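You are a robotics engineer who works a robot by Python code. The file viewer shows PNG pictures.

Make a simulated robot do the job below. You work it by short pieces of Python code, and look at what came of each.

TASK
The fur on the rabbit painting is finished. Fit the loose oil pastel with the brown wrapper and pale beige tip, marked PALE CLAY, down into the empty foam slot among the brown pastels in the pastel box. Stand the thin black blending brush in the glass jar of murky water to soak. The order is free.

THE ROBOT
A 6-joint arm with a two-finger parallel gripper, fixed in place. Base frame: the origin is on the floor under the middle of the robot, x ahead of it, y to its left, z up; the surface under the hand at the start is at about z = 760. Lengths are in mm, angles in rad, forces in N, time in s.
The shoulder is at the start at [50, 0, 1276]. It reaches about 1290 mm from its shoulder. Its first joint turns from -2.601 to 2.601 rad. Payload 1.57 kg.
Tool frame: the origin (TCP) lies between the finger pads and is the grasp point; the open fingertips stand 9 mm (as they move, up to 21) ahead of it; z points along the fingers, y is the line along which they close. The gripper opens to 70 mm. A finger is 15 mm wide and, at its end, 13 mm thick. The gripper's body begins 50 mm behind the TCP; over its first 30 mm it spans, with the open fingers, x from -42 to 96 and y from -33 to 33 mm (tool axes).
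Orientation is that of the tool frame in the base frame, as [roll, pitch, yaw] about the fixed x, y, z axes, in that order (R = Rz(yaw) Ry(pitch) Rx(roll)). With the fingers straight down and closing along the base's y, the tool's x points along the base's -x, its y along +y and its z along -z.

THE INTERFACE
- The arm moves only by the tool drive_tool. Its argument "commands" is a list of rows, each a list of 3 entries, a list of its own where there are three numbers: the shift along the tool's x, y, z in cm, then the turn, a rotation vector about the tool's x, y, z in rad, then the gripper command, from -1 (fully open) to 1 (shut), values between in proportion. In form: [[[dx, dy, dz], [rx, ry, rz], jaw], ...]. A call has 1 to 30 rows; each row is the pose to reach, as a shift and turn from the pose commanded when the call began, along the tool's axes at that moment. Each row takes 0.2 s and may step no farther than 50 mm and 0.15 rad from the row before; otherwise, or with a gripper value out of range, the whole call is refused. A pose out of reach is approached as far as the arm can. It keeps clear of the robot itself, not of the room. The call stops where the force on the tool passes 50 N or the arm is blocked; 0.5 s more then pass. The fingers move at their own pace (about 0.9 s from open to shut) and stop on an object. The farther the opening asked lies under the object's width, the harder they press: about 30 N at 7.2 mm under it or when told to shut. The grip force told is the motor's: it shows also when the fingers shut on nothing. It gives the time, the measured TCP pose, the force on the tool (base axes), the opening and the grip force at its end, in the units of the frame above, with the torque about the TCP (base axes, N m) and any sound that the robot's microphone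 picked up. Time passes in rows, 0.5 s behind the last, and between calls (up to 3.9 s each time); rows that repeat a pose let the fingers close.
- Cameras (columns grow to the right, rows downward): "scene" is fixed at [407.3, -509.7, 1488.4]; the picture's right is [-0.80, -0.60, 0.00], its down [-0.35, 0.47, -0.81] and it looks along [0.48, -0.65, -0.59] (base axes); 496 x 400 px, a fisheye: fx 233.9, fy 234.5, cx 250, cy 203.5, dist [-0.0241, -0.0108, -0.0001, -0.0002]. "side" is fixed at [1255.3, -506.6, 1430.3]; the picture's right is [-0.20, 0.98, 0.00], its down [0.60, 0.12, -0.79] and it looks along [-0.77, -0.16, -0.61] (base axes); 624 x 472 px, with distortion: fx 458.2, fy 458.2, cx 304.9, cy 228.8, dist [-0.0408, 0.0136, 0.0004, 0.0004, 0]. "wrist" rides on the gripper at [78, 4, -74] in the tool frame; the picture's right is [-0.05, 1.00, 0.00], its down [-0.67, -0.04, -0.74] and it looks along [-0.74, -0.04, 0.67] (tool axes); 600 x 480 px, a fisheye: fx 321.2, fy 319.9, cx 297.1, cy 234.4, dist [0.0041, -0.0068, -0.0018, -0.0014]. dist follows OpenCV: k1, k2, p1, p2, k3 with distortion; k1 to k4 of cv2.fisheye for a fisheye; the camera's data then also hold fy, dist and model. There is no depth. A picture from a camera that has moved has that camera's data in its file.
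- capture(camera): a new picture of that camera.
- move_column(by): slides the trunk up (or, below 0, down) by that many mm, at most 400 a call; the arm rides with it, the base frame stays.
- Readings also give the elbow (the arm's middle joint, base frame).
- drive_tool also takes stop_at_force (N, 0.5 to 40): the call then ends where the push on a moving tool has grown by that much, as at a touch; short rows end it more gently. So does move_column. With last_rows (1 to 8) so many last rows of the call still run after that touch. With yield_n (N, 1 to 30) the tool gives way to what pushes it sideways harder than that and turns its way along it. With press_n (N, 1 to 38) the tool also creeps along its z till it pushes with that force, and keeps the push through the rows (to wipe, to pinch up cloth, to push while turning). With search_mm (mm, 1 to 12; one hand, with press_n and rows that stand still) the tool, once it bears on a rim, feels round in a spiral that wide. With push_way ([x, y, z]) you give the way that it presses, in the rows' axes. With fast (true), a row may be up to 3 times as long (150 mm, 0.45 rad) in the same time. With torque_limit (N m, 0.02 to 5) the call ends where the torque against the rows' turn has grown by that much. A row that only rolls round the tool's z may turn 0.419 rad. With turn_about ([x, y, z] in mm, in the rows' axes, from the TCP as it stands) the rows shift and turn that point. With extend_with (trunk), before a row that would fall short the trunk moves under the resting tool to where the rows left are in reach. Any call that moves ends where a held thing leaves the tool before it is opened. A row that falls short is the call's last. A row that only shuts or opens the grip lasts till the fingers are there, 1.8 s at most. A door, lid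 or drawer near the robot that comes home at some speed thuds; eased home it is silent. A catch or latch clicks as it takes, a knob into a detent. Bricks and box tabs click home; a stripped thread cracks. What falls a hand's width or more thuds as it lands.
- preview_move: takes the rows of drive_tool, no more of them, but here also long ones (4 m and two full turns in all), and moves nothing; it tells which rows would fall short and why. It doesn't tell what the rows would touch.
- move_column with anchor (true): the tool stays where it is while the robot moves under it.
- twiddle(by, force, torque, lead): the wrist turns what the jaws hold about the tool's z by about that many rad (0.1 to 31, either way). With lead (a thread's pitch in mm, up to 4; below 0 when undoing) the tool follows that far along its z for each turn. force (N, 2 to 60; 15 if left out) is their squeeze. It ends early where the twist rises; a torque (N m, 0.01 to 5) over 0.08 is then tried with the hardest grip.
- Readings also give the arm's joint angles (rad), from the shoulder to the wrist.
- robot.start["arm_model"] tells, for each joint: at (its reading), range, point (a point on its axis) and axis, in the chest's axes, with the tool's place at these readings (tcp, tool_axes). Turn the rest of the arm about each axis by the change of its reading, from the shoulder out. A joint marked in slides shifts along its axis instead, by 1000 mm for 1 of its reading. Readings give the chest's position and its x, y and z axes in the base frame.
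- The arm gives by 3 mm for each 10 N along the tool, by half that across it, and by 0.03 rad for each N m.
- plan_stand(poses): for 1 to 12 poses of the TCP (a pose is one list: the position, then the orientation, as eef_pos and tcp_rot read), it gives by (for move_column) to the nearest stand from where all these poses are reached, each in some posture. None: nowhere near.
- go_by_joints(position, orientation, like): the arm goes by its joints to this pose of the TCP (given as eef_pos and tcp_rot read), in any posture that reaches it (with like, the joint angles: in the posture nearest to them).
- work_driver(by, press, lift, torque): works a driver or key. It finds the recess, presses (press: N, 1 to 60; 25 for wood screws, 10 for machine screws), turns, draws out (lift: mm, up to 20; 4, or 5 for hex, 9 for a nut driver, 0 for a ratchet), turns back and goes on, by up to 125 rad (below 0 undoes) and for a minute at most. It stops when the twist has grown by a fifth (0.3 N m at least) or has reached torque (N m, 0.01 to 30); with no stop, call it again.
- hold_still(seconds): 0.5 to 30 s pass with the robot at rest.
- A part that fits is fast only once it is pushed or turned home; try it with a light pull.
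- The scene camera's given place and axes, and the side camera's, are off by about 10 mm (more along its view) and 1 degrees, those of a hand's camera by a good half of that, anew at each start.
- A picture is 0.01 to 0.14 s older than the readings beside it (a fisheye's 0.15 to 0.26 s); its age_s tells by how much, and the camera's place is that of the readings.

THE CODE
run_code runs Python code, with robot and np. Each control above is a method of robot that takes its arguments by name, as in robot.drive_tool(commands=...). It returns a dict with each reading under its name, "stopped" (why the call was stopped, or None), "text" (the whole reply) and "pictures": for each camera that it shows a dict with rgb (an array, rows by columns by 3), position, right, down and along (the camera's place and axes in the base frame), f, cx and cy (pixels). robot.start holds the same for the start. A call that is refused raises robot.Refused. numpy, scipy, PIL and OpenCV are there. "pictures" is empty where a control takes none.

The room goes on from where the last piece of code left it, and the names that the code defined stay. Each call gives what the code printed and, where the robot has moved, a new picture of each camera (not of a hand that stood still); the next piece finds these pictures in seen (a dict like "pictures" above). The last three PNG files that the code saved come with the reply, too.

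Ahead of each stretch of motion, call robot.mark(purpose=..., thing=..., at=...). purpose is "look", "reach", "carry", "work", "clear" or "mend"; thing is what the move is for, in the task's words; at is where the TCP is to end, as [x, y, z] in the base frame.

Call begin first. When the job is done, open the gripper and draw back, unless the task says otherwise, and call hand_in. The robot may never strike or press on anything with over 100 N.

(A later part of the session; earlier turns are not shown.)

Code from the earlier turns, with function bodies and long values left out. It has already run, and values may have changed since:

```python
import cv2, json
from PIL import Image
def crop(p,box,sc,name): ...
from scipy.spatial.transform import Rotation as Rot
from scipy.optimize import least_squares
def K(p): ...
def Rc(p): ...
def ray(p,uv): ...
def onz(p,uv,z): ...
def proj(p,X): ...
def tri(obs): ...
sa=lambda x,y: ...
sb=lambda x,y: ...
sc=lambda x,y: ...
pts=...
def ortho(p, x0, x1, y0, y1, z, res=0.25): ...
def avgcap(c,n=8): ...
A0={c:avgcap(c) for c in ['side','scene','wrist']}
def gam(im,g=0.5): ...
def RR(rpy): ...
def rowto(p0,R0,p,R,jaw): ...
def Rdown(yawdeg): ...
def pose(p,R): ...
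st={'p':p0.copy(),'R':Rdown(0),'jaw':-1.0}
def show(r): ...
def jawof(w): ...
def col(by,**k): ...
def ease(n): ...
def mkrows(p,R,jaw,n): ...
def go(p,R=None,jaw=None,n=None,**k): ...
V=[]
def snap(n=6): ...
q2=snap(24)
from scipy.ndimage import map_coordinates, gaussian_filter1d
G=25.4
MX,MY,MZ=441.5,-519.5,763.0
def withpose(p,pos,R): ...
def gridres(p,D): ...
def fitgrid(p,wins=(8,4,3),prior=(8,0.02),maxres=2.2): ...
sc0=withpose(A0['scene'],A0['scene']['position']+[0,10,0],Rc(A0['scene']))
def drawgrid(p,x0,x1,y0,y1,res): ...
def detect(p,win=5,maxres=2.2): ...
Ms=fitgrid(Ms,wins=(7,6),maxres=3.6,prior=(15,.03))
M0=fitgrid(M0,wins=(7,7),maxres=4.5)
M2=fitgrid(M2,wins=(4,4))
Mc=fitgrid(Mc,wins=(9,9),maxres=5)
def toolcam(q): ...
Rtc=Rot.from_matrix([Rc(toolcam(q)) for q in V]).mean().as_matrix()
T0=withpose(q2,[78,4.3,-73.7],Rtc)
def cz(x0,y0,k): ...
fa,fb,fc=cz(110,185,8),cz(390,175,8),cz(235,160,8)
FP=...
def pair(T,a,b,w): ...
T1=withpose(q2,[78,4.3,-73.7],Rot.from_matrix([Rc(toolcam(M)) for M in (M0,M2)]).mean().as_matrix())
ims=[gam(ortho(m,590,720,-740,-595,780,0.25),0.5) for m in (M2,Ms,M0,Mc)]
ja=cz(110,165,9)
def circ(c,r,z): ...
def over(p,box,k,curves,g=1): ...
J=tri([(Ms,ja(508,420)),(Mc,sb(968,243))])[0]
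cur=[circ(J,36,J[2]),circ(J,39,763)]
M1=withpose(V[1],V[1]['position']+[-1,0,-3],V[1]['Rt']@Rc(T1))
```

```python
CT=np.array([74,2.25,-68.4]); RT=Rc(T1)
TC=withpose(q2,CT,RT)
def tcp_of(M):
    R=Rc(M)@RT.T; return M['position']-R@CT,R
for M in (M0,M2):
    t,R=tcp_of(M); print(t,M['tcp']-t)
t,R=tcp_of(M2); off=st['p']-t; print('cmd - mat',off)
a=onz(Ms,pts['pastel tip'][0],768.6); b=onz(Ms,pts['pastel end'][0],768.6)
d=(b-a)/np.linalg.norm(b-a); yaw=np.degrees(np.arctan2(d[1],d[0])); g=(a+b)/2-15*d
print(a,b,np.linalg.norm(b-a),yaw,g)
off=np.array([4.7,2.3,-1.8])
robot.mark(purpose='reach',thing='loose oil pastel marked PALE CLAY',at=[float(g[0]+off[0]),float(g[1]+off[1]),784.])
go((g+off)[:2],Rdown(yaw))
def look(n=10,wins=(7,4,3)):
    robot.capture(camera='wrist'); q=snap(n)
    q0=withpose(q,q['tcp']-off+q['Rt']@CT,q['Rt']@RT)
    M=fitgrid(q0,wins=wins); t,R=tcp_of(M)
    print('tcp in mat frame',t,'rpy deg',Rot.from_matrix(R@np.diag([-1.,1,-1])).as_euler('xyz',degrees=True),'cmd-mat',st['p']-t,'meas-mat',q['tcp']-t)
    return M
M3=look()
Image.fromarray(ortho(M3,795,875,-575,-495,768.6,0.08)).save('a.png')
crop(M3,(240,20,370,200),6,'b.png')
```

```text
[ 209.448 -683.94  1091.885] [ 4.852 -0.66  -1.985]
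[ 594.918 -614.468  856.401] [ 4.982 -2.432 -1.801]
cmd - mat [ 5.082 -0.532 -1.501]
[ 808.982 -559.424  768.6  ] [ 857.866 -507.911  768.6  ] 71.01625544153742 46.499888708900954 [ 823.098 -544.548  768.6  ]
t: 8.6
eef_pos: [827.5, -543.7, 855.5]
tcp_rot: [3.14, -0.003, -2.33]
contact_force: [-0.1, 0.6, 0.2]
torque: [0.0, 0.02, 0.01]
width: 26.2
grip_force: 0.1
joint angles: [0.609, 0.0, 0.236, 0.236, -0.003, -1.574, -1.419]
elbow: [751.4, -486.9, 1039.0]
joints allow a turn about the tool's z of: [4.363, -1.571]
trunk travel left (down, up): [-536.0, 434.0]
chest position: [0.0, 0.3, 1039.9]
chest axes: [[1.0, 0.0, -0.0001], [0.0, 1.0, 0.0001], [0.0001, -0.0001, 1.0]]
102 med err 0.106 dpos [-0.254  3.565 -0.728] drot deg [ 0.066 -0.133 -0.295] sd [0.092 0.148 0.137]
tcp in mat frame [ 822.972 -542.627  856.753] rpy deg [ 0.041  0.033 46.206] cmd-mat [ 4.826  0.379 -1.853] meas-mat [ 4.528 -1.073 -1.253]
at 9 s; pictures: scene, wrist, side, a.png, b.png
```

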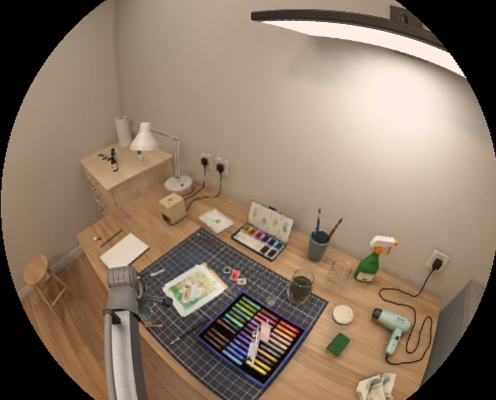

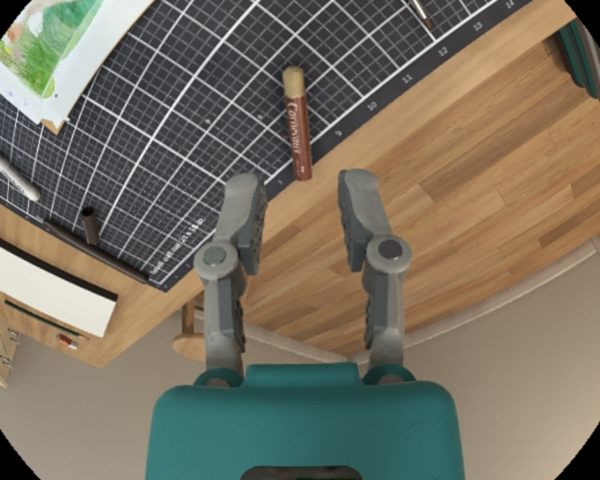

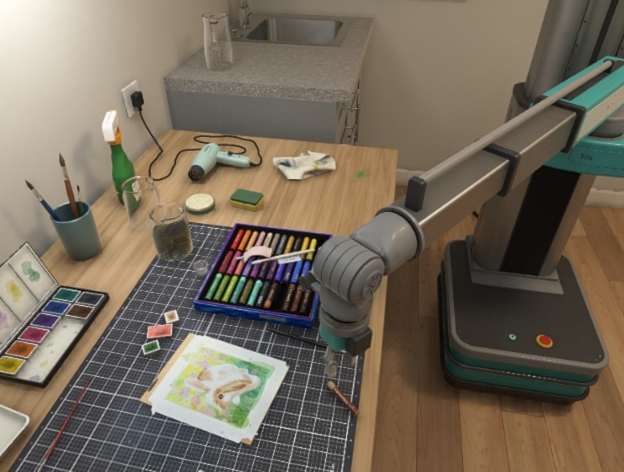

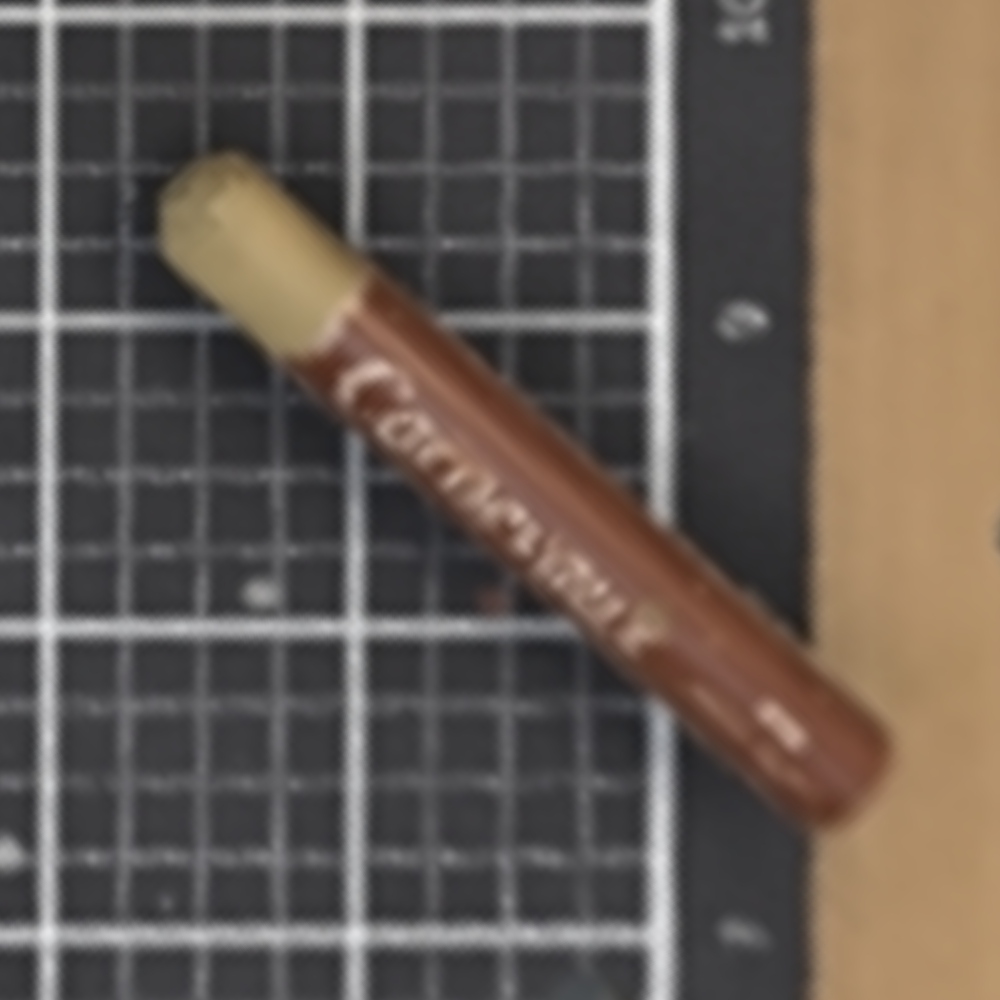

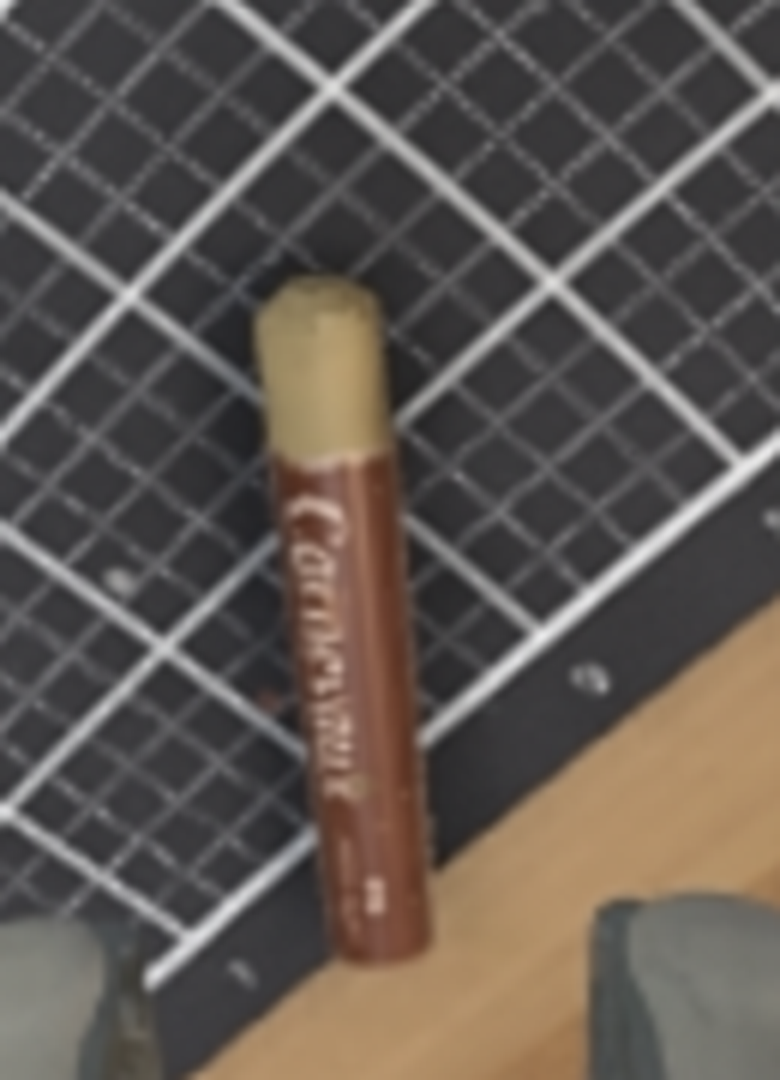

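```python
def width_profile(M,c,yawd,z,alongs,half=9):
    d=np.array([np.cos(np.radians(yawd)),np.sin(np.radians(yawd)),0]); n=np.array([-d[1],d[0],0]); o=np.arange(-half,half,.05); out=[]
    for s_ in alongs:
        X=np.array([*c,z])+o[:,None,None]*n+(s_+np.linspace(-2,2,9))[None,:,None]*d
        uv=proj(M,X.reshape(-1,3)).reshape(len(o),9,2).astype(np.float32)
        I=cv2.remap(M['fl'],uv[...,0],uv[...,1],cv2.INTER_CUBIC).mean(1); r=I[:,0]-I[:,2]
        k=np.where(r>0.25*r.max())[0]; out.append((s_,(o[k[0]]+o[k[-1]])/2,o[k[-1]]-o[k[0]]))
    return np.array(out)
W=width_profile(M3,(820.1,-548.96),48.25,768.5,[-7,3,10,18,26,34,42]); print(W)
m,c=np.polyfit(W[:,0],W[:,1],1); yp=48.25+np.degrees(m)
d=np.array([np.cos(np.radians(yp)),np.sin(np.radians(yp)),0]); n=np.array([-d[1],d[0],0])
g=np.array([820.1,-548.96,0])+c*n+5.5*d
t,R=tcp_of(M3); print(yp,g)
go(st['p'][:2]+(g-t)[:2],Rdown(yp+0.25),n=2)
col(786.9-t[2])
off=np.array([4.6,-1.3,-1.5])
M4=look()
crop(M4,(200,100,420,300),5,'a.png')
```

```text
[[-7.    -0.05  10.8  ]
 [ 3.     0.175 11.35 ]
 [10.     0.225 11.25 ]
 [18.     0.15  11.4  ]
 [26.     0.175 11.45 ]
 [34.     0.225 11.35 ]
 [42.     0.3   11.4  ]]
48.535687519395346 [ 823.681 -544.784    0.   ]
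t: 9.3
eef_pos: [828.4, -545.0, 854.6]
tcp_rot: [3.139, -0.002, -2.292]
contact_force: [0.1, -0.6, 0.9]
torque: [0.03, -0.03, -0.01]
width: 26.2
grip_force: 0.0
joint angles: [0.611, 0.0, 0.236, 0.236, -0.003, -1.574, -1.461]
elbow: [745.1, -487.7, 1042.2]
joints allow a turn about the tool's z of: [4.363, -1.396]
trunk travel left (down, up): [-536.0, 434.0]
chest position: [0.0, 0.4, 1039.9]
chest axes: [[1.0, 0.0, -0.0001], [0.0, 1.0, 0.0], [0.0001, 0.0, 1.0]]
t: 10.6
eef_pos: [828.7, -545.5, 784.3]
tcp_rot: [3.139, -0.002, -2.292]
contact_force: [-0.3, 0.2, 0.4]
torque: [-0.02, 0.02, -0.02]
width: 26.2
grip_force: 0.1
joint angles: [0.611, 0.0, 0.236, 0.236, -0.003, -1.573, -1.461]
elbow: [748.0, -489.6, 969.4]
trunk travel left (down, up): [-466.0, 504.0]
chest position: [0.5, 0.2, 971.0]
chest axes: [[1.0, 0.0, -0.0001], [0.0, 1.0, 0.0], [0.0001, 0.0, 1.0]]
87 med err 0.071 dpos [-0.036 -0.124 -0.167] drot deg [-0.059 -0.048 -0.021] sd [0.039 0.078 0.057]
tcp in mat frame [ 824.141 -544.413  785.62 ] rpy deg [ 0.073  0.127 48.657] cmd-mat [ 4.365  0.008 -0.573] meas-mat [ 4.559 -1.087 -1.32 ]
at 11 s; pictures: scene, wrist, side, a.png
```

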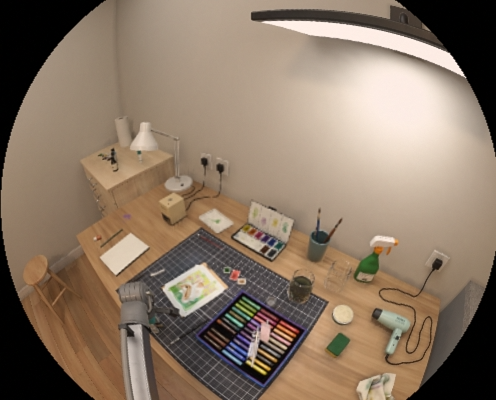

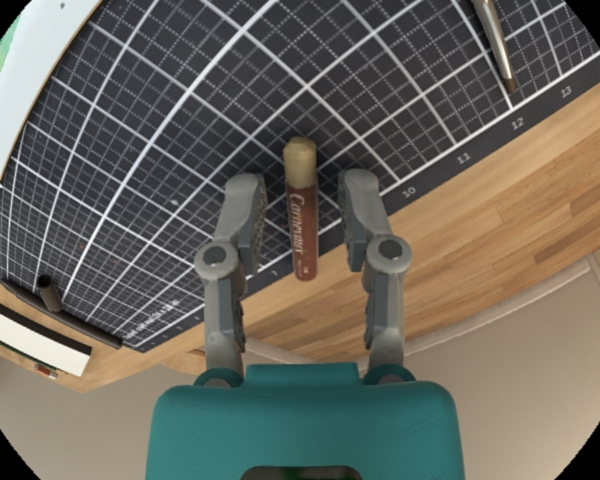

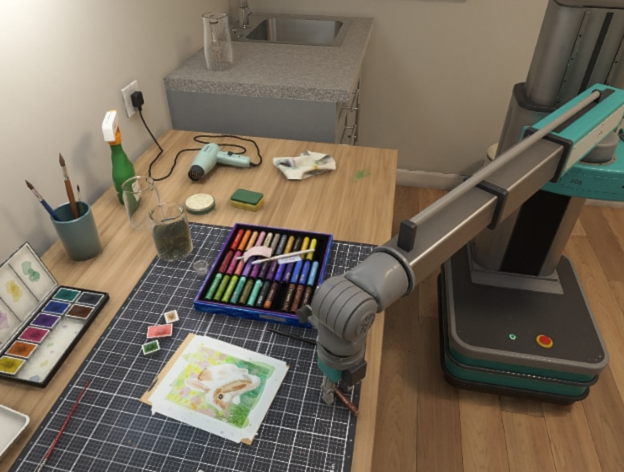

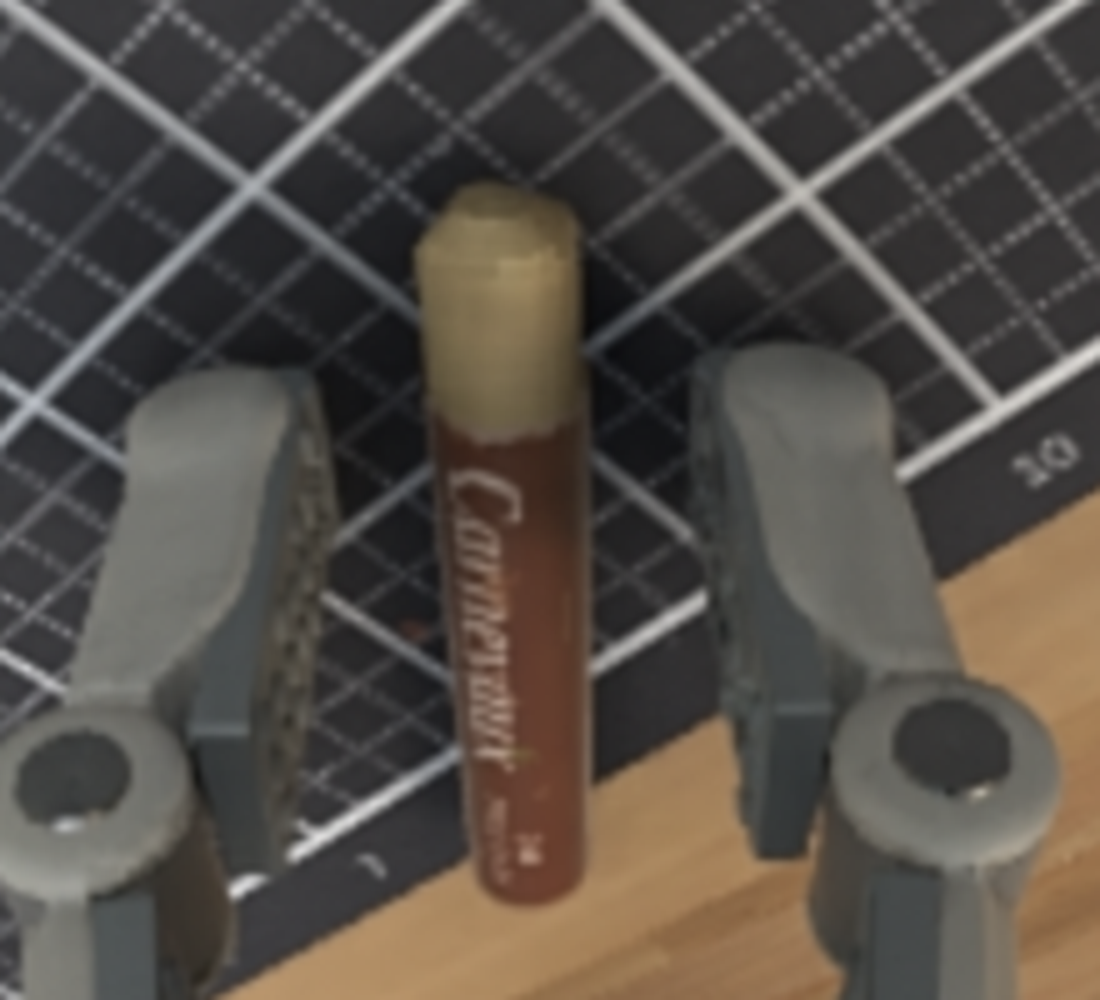

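```python
Image.fromarray(np.rot90(ortho(M4,835,870,-535,-500,773,0.05))).rotate(-45,Image.BICUBIC).save('b.png')
r=go(st['p']+[0,0,1.2],jaw=jawof(7.5),n=3)
M5=look()
crop(M5,(200,100,420,300),5,'a.png')
```

```text
t: 12.2
eef_pos: [828.8, -545.5, 784.3]
tcp_rot: [3.139, -0.002, -2.292]
contact_force: [-0.6, 0.3, 0.7]
torque: [0.02, 0.0, -0.01]
width: 10.7
grip_force: 15.0
joint angles: [0.611, 0.0, 0.236, 0.236, -0.003, -1.574, -1.461]
elbow: [748.0, -489.6, 969.4]
joints allow a turn about the tool's z of: [4.363, -1.396]
trunk travel left (down, up): [-466.0, 504.0]
chest position: [0.5, 0.2, 971.0]
chest axes: [[1.0, 0.0, -0.0001], [0.0, 1.0, 0.0], [0.0001, 0.0, 1.0]]
90 med err 0.081 dpos [ 0.066 -0.205  0.529] drot deg [-0.03  -0.011 -0.022] sd [0.04  0.08  0.063]
tcp in mat frame [ 824.3   -544.46   786.311] rpy deg [ 0.12   0.13  48.656] cmd-mat [ 4.207  0.055 -0.064] meas-mat [ 4.5   -1.04  -2.011]
at 12 s; pictures: scene, wrist, side, b.png, a.png
```

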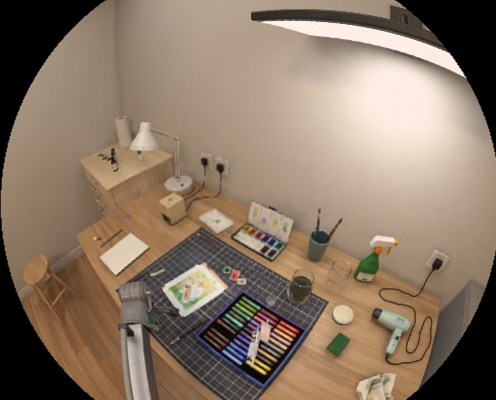

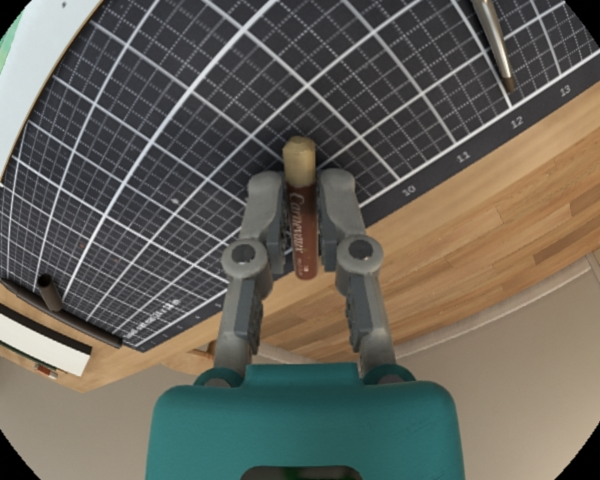

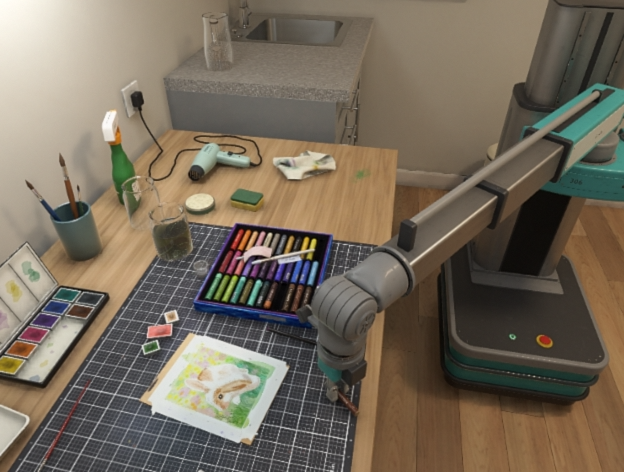

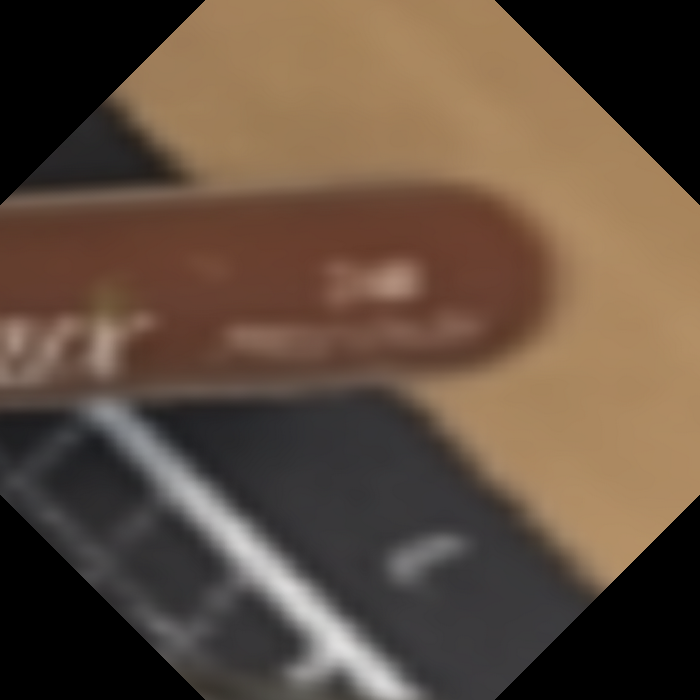

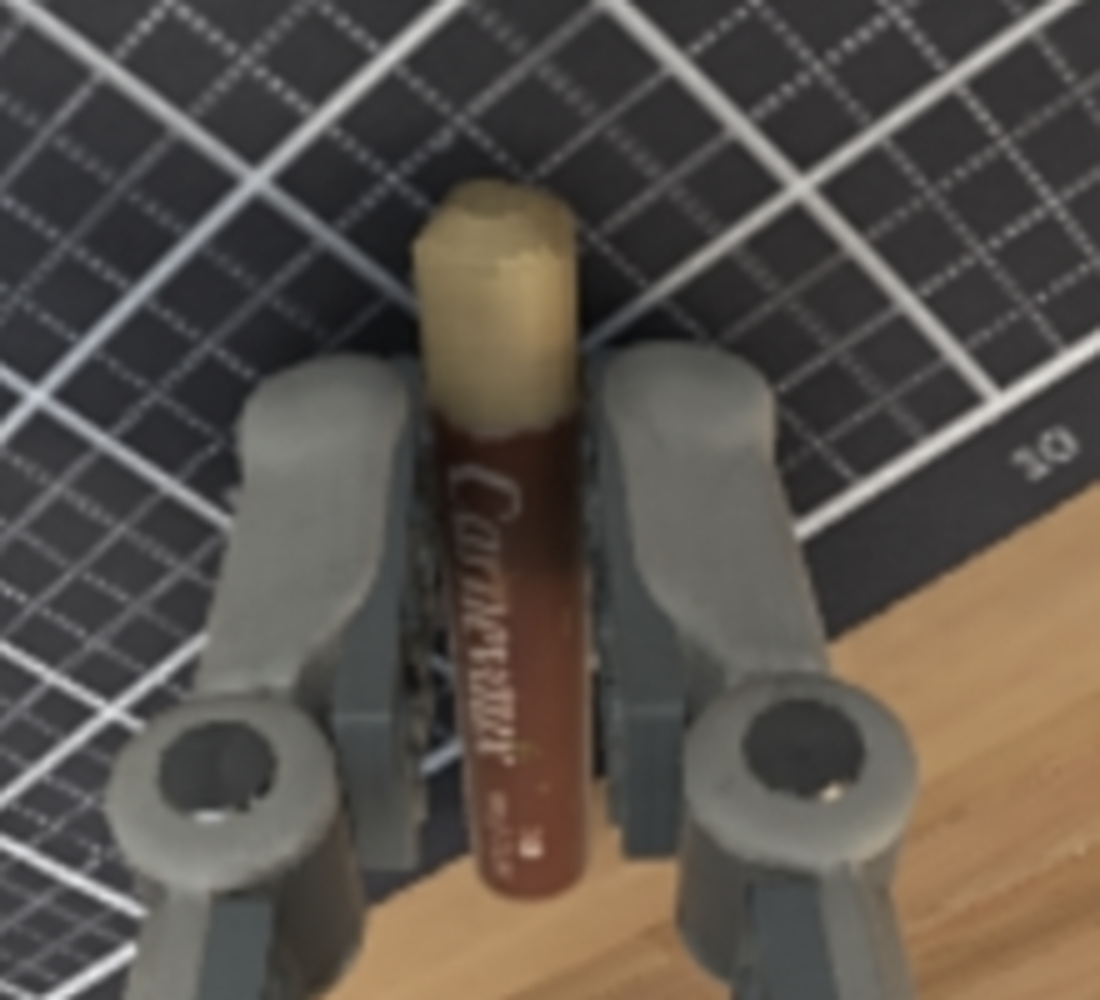

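```python
f5=cz(200,100,5); t,R=tcp_of(M5)
far=onz(M5,f5(531,900),774.2); far[2]=768.6
near=onz(M5,f5(495,201),768.6)
Pf,Pn=R.T@(far-t),R.T@(near-t); print(Pf,Pn,np.linalg.norm(Pf-Pn))
print('tri far top',tri([(M4,f5(530,908)),(M3,cz(240,20,6)(383,968))]), 'tri tip',tri([(M4,f5(493,204)),(M3,cz(240,20,6)(316,286))]))
f8=cz(125,120,8)
for nm,uv in dict(nearL=(288,150),nearR=(455,150),farL=(445,878),farR=(572,880)).items(): print(nm,onz(M2,f8(*uv),781.5))
L=186.
def mkrows(p,R,jaw,n):
    # interpolate the wrist's middle, so that its height stays what the trunk gives
    p=np.array(p,float); rv=Rot.from_matrix(st['R'].T@R).as_rotvec(); rows=[]
    h0=st['p'][2]-L*st['R'][2,2]; h1=p[2]-L*R[2,2]
    for u in ease(n):
        Ru=st['R']@Rot.from_rotvec(rv*u).as_matrix(); pu=st['p']+(p-st['p'])*u; pu[2]=h0+(h1-h0)*u+L*Ru[2,2]
        rows.append(rowto(st['p'],st['R'],pu,Ru,jaw))
    return rows
def zfor(R): return st['p'][2]-L*st['R'][2,2]+L*R[2,2]
Rs=Rot.from_euler('y',10,degrees=True).as_matrix()@Rdown(0.1)
print(Rs@Pf,Rs@Pn)
tx=680.6-(Rs@Pf)[0]+0.6
robot.mark(purpose='carry',thing='loose oil pastel marked PALE CLAY',at=[float(tx+4.6),-683.5,811.])
col(48)
go([tx+4.7,-683.2,zfor(Rs)],Rs,n=12)
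off=np.array([4.6,-1.5,-1.6])
M6=look()
crop(gam(M6['fl'],0.55),(200,60,420,290),5,'a.png')
```

```text
[-47.603  -0.309  17.603] [21.29  -0.027 17.759] 68.89383396250072
tri far top (array([ 856.266, -508.411,  773.922]), [array([ 0.1, -0. ]), array([-0.1,  0. ])]) tri tip (array([ 810.101, -560.264,  767.97 ]), [array([ 0.7, -0.1]), array([-0.4,  0.1])])
nearL [ 609.636 -688.462  781.5  ]
nearR [ 609.743 -676.326  781.5  ]
farL [ 682.438 -689.385  781.5  ]
farR [ 681.827 -677.765  781.5  ]
[ 43.823  -0.226 -25.602] [-24.051  -0.064 -13.792]
t: 13.4
eef_pos: [829.3, -544.4, 832.7]
tcp_rot: [3.139, -0.002, -2.292]
contact_force: [-0.2, 0.7, -0.2]
torque: [-0.02, 0.0, 0.0]
width: 10.7
grip_force: 15.0
joint angles: [0.609, 0.0, 0.236, 0.236, -0.003, -1.574, -1.459]
elbow: [749.3, -487.2, 1019.0]
trunk travel left (down, up): [-514.0, 456.0]
chest position: [0.0, -0.7, 1018.8]
chest axes: [[1.0, 0.0, -0.0001], [0.0, 1.0, 0.0], [0.0001, 0.0, 1.0]]
t: 16.2
eef_pos: [642.5, -683.1, 835.9]
tcp_rot: [-3.136, -0.173, -3.14]
contact_force: [0.9, 0.1, -0.1]
torque: [0.01, -0.02, -0.07]
width: 10.7
grip_force: 14.0
joint angles: [0.829, 0.0, 0.223, 0.223, -0.131, -1.686, -0.838]
elbow: [606.4, -610.3, 1017.7]
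joints allow a turn about the tool's z of: [3.84, -2.094]
trunk travel left (down, up): [-514.0, 456.0]
chest position: [0.0, -0.8, 1018.9]
chest axes: [[1.0, 0.0, -0.0001], [0.0, 1.0, 0.0001], [0.0001, -0.0001, 1.0]]
140 med err 0.063 dpos [1.196 0.913 0.276] drot deg [ 0.181 -0.101  0.071] sd [0.065 0.11  0.068]
tcp in mat frame [ 639.241 -680.358  837.877] rpy deg [-0.137  9.81   0.193] cmd-mat [ 2.836 -2.842 -0.804] meas-mat [ 3.259 -2.742 -1.977]
at 16 s; pictures: scene, wrist, side, a.png
```

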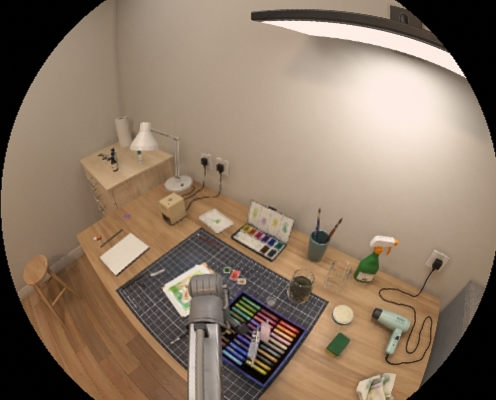

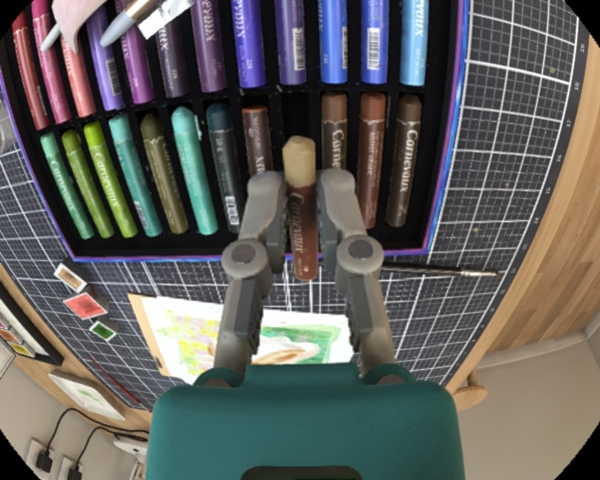

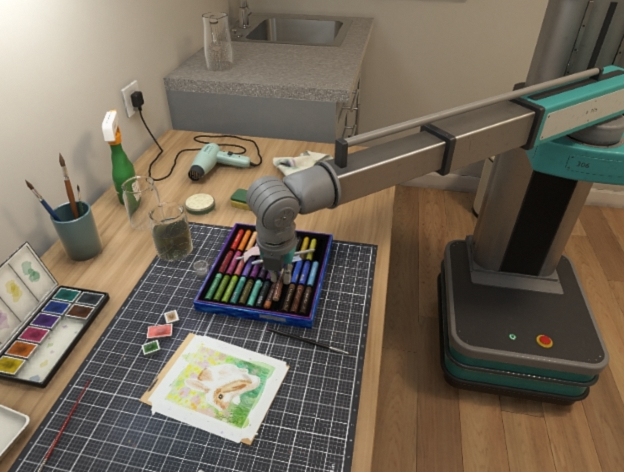

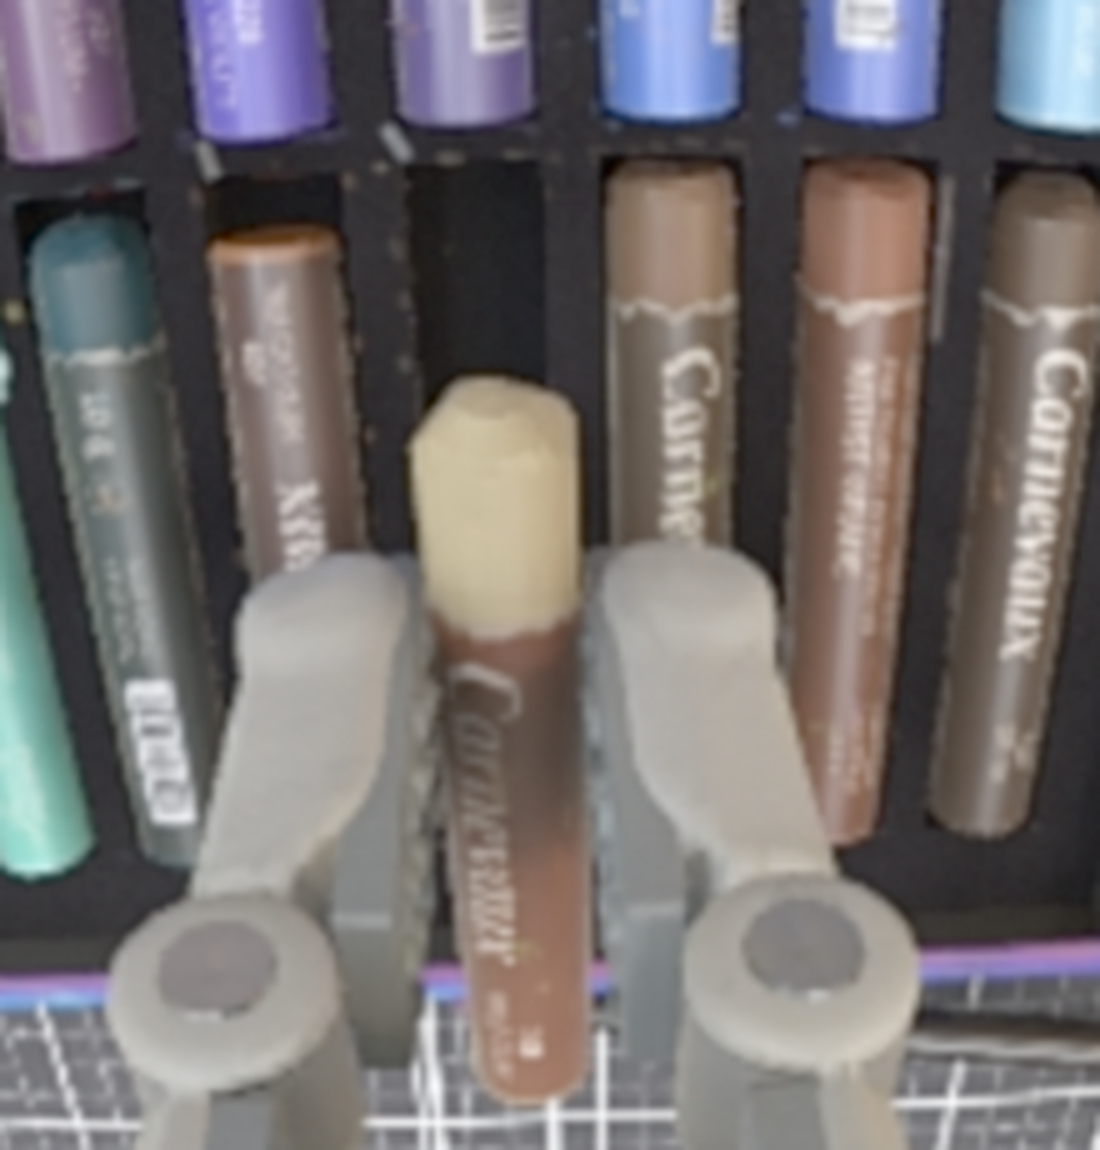

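```python
f6=cz(200,60,5)
print('crumb',tri([(M6,f6(396,141)),(M2,f8(281,122))]),tri([(M6,f6(787,120)),(M2,f8(748,107))]))
def ticks(o,x0,y0,res,xs,ys):
    o=o.copy()
    for x in xs: o[int(round((x-x0)/res)),::6]=(255,0,0)
    for y in ys: o[::6,int(round((y-y0)/res))]=(255,0,0)
    return o
ims=[ticks(np.clip(ortho(dict(m,rgb=m['fl']),600,700,-715,-615,781.5,0.125)*4,0,255).astype(np.uint8),600,-715,.125,[609.7,682.1],[-688.8,-676.8]) for m in (M2,M6)]
Image.fromarray(np.hstack(ims)).save('a.png')
Image.fromarray(gam(ticks(ortho(M6,560,710,-850,-600,781.5,0.2),560,-850,.2,[609.7,682.1],[-688.8,-676.8]),.5)).save('b.png')
t,R=tcp_of(M6); print(t+R@Pf,t+R@Pn)
```

```text
crumb (array([ 607.452, -688.692,  781.33 ]), [array([0.1, 0.1]), array([-0.1, -0.1])]) (array([ 606.328, -655.817,  781.456]), [array([-0.2, -0.2]), array([0.1, 0.2])])
[ 683.149 -680.561  812.421] [ 615.236 -680.508  824.005]
at 16 s; pictures: a.png, b.png
```

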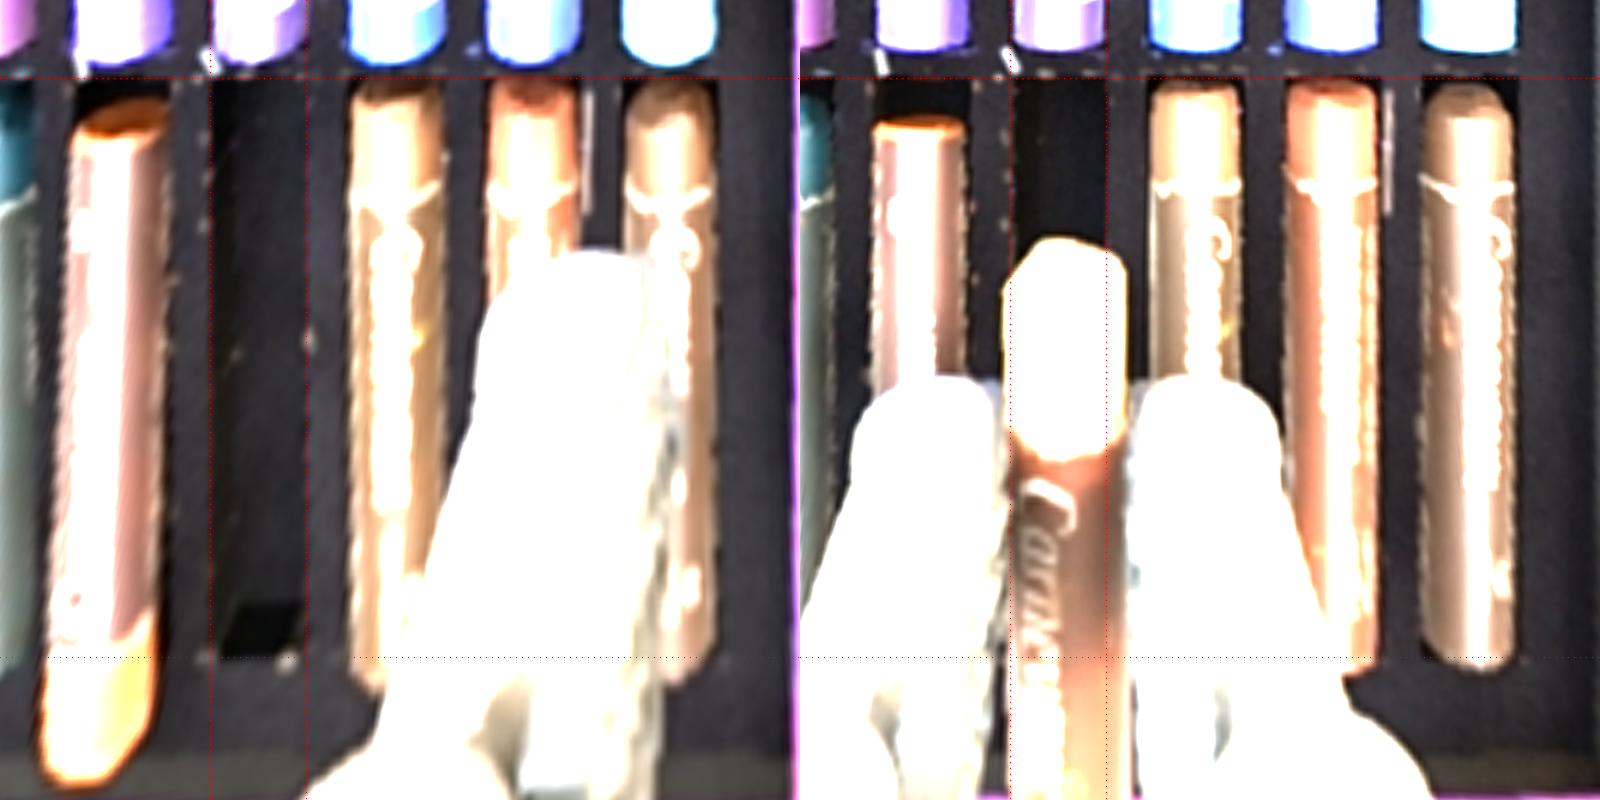

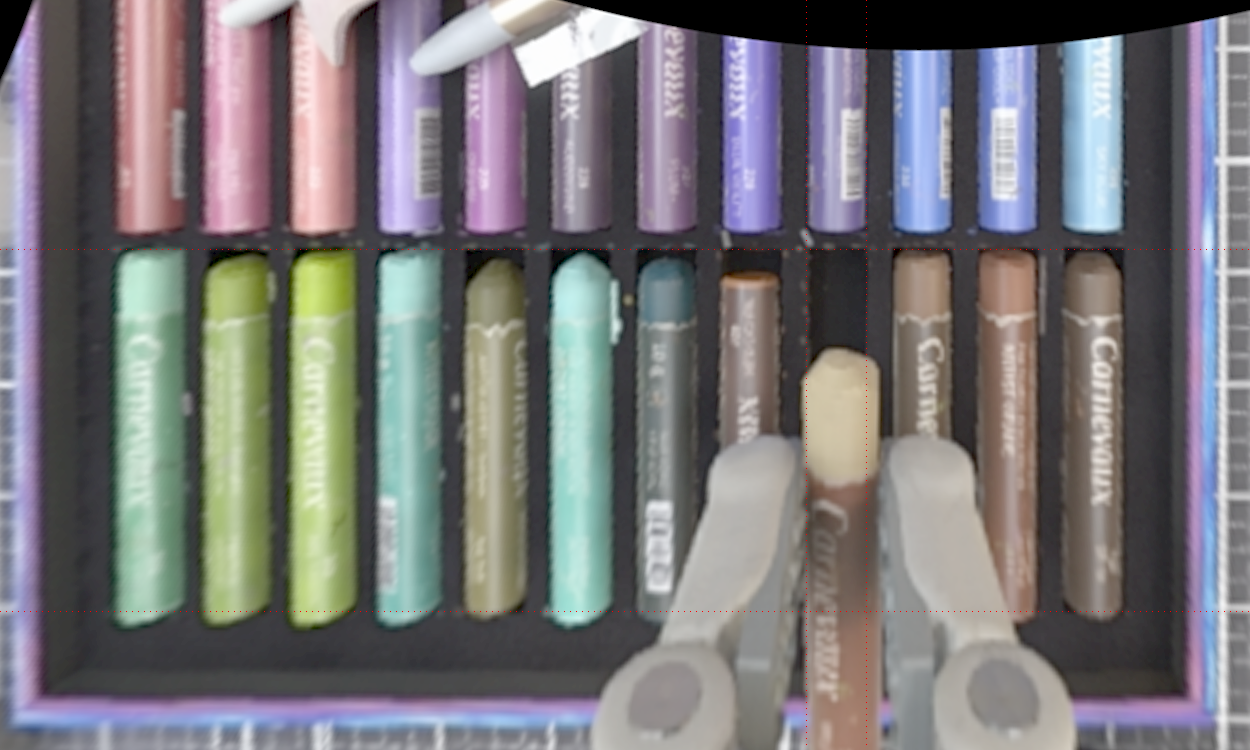

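```python
go(st['p'][:2]+[-1.8,-2.15],n=2)
col(-21)
off=np.array([3.3,-2.7,-2.0])
M7=look()
t,R=tcp_of(M7); print('far',t+R@Pf,'near',t+R@Pn,'tip edge',t+R@[-7.5,0,21])
crop(gam(M7['fl'],0.55),(200,80,420,300),5,'a.png')
```

```text
t: 16.7
eef_pos: [640.8, -684.8, 835.9]
tcp_rot: [-3.136, -0.173, -3.138]
contact_force: [0.6, -0.1, 0.1]
torque: [0.04, -0.02, 0.0]
width: 10.7
grip_force: 14.8
joint angles: [0.831, 0.0, 0.223, 0.223, -0.133, -1.686, -0.841]
elbow: [607.0, -611.5, 1018.5]
joints allow a turn about the tool's z of: [3.84, -2.094]
trunk travel left (down, up): [-514.0, 456.0]
chest position: [0.0, -0.8, 1018.9]
chest axes: [[1.0, 0.0, -0.0001], [0.0, 1.0, 0.0001], [0.0001, -0.0001, 1.0]]
t: 17.5
eef_pos: [640.7, -684.2, 814.2]
tcp_rot: [-3.136, -0.173, -3.138]
contact_force: [0.1, -0.4, -0.7]
torque: [0.03, -0.01, 0.01]
width: 10.7
grip_force: 15.1
joint angles: [0.833, 0.0, 0.223, 0.223, -0.133, -1.686, -0.841]
elbow: [607.0, -613.0, 999.1]
trunk travel left (down, up): [-493.0, 477.0]
chest position: [-0.1, -0.4, 998.3]
chest axes: [[1.0, 0.0, -0.0001], [0.0, 1.0, 0.0001], [0.0001, -0.0001, 1.0]]
114 med err 0.06 dpos [-0.682 -1.006  3.608] drot deg [ 0.105  0.084 -0.162] sd [0.071 0.13  0.083]
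tcp in mat frame [ 636.594 -682.532  819.714] rpy deg [-0.214  9.996  0.062] cmd-mat [ 3.682 -2.818 -3.642] meas-mat [ 4.106 -1.668 -5.514]
far [ 680.42  -682.859  794.117] near [ 612.545 -682.651  805.92 ] tip edge [ 640.336 -682.606  797.731]
at 17 s; pictures: scene, wrist, side, a.png
```

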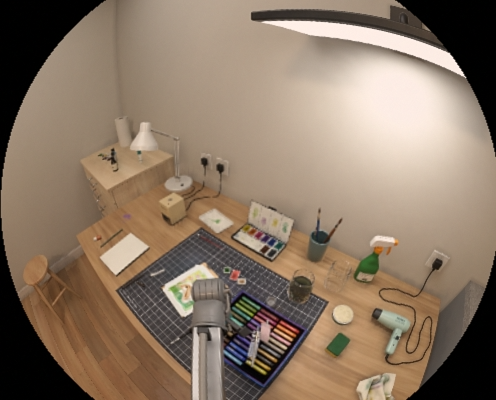

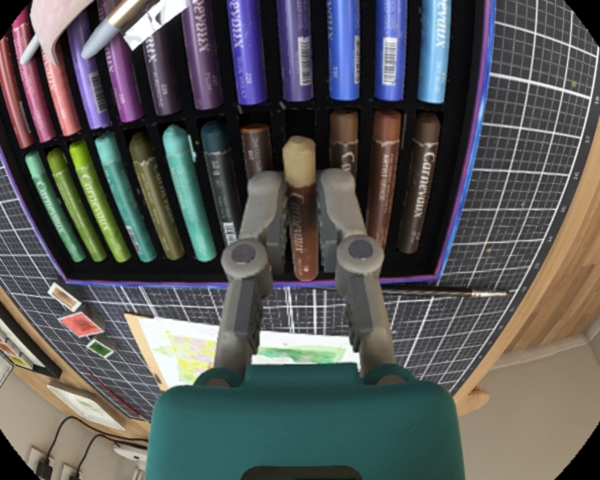

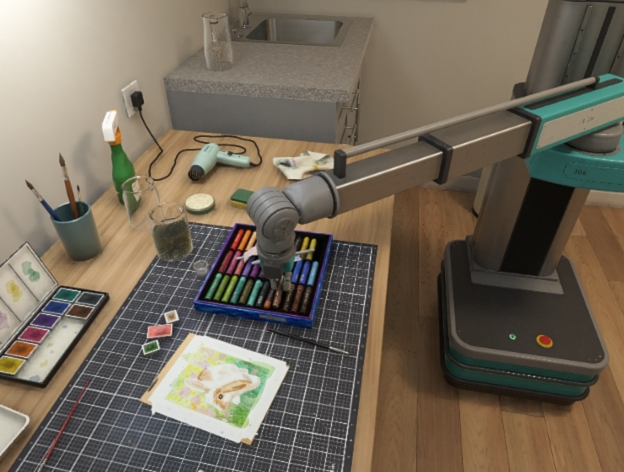

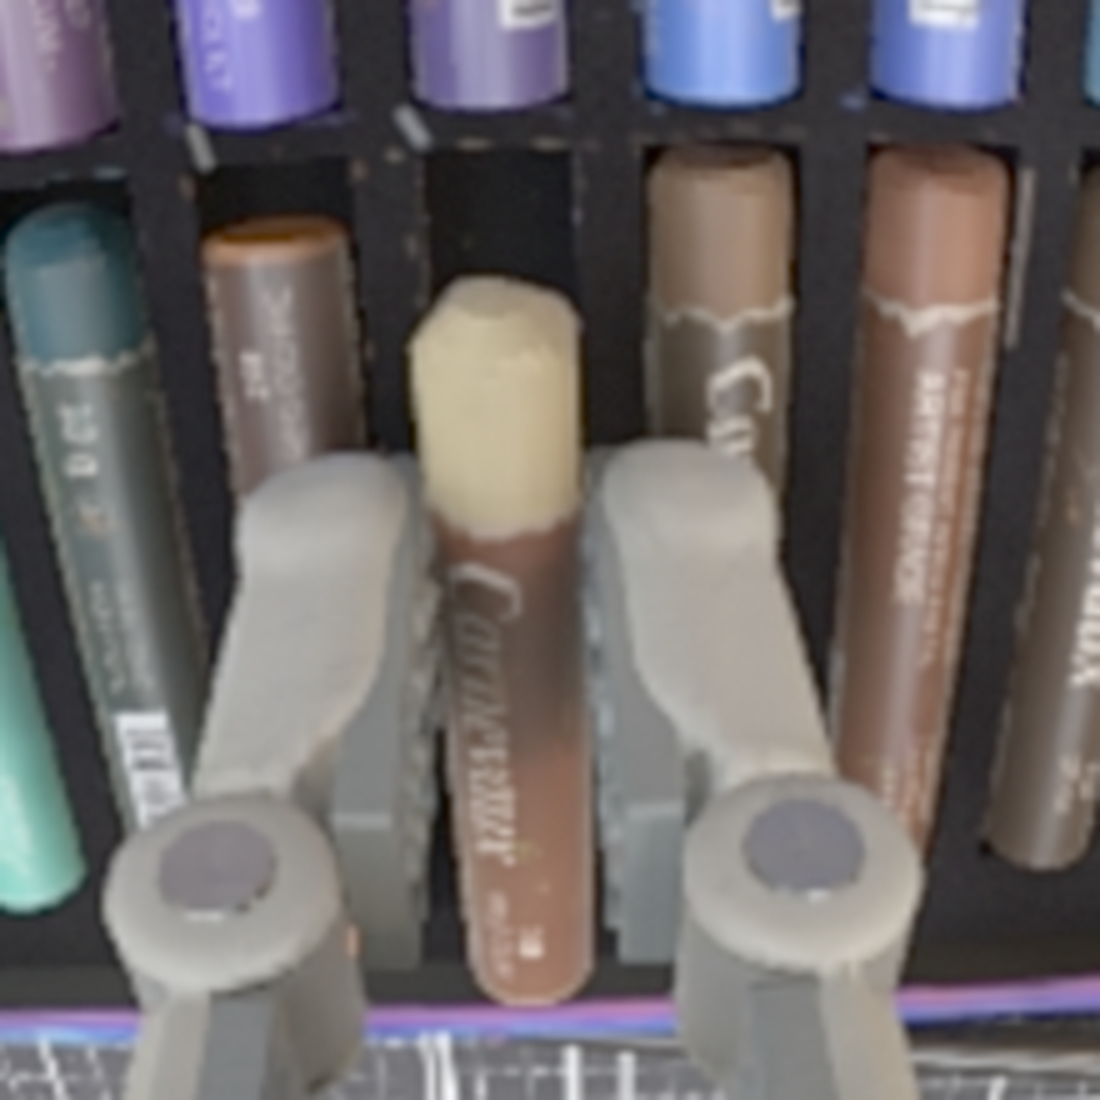

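```python
r=robot.capture(camera='wrist'); print(r['text'],r['pictures']['wrist']['age_s'])
M7=look()
t,R=tcp_of(M7); print('far',t+R@Pf,'near',t+R@Pn,'tip edge',t+R@[-7.5,0,21])
```

```text
taken 0.202
114 med err 0.066 dpos [-0.677 -0.985  3.59 ] drot deg [ 0.103  0.081 -0.164] sd [0.071 0.128 0.082]
tcp in mat frame [ 636.603 -682.516  819.7  ] rpy deg [-0.215  9.993  0.06 ] cmd-mat [ 3.674 -2.834 -3.627] meas-mat [ 4.097 -1.684 -5.5  ]
far [ 680.43  -682.845  794.105] near [ 612.554 -682.634  805.905] tip edge [ 640.345 -682.591  797.717]
at 17 s; pictures: none, as the robot has not moved
```

```python
def still(sec=0.5): return show(robot.hold_still(seconds=sec))
still()
M7=look()
t,R=tcp_of(M7); print('far',t+R@Pf,'near',t+R@Pn,'tip edge',t+R@[-7.5,0,21])
```

```text
t: 18.0
eef_pos: [640.7, -684.2, 814.7]
tcp_rot: [-3.136, -0.173, -3.138]
contact_force: [0.2, -0.4, -0.1]
mean force: [-0.26, -0.1, -0.06]
torque: [-0.02, 0.03, 0.01]
width: 10.7
grip_force: 14.5
joint angles: [0.833, 0.0, 0.223, 0.223, -0.133, -1.686, -0.841]
elbow: [607.0, -613.0, 999.1]
trunk travel left (down, up): [-493.0, 477.0]
chest position: [0.2, 1.1, 999.4]
chest axes: [[1.0, 0.0, -0.0001], [0.0, 1.0, 0.0], [0.0001, 0.0, 1.0]]
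110 med err 0.067 dpos [-0.704 -1.047  0.401] drot deg [ 0.105  0.097 -0.166] sd [0.069 0.134 0.082]
tcp in mat frame [ 636.552 -682.576  816.993] rpy deg [-0.214 10.009  0.059] cmd-mat [ 3.724 -2.774 -0.921] meas-mat [ 4.148 -1.624 -2.293]
far [ 680.372 -682.906  791.386] near [ 612.5   -682.694  803.205] tip edge [ 640.288 -682.651  795.009]
at 18 s; pictures: scene, wrist, side
```

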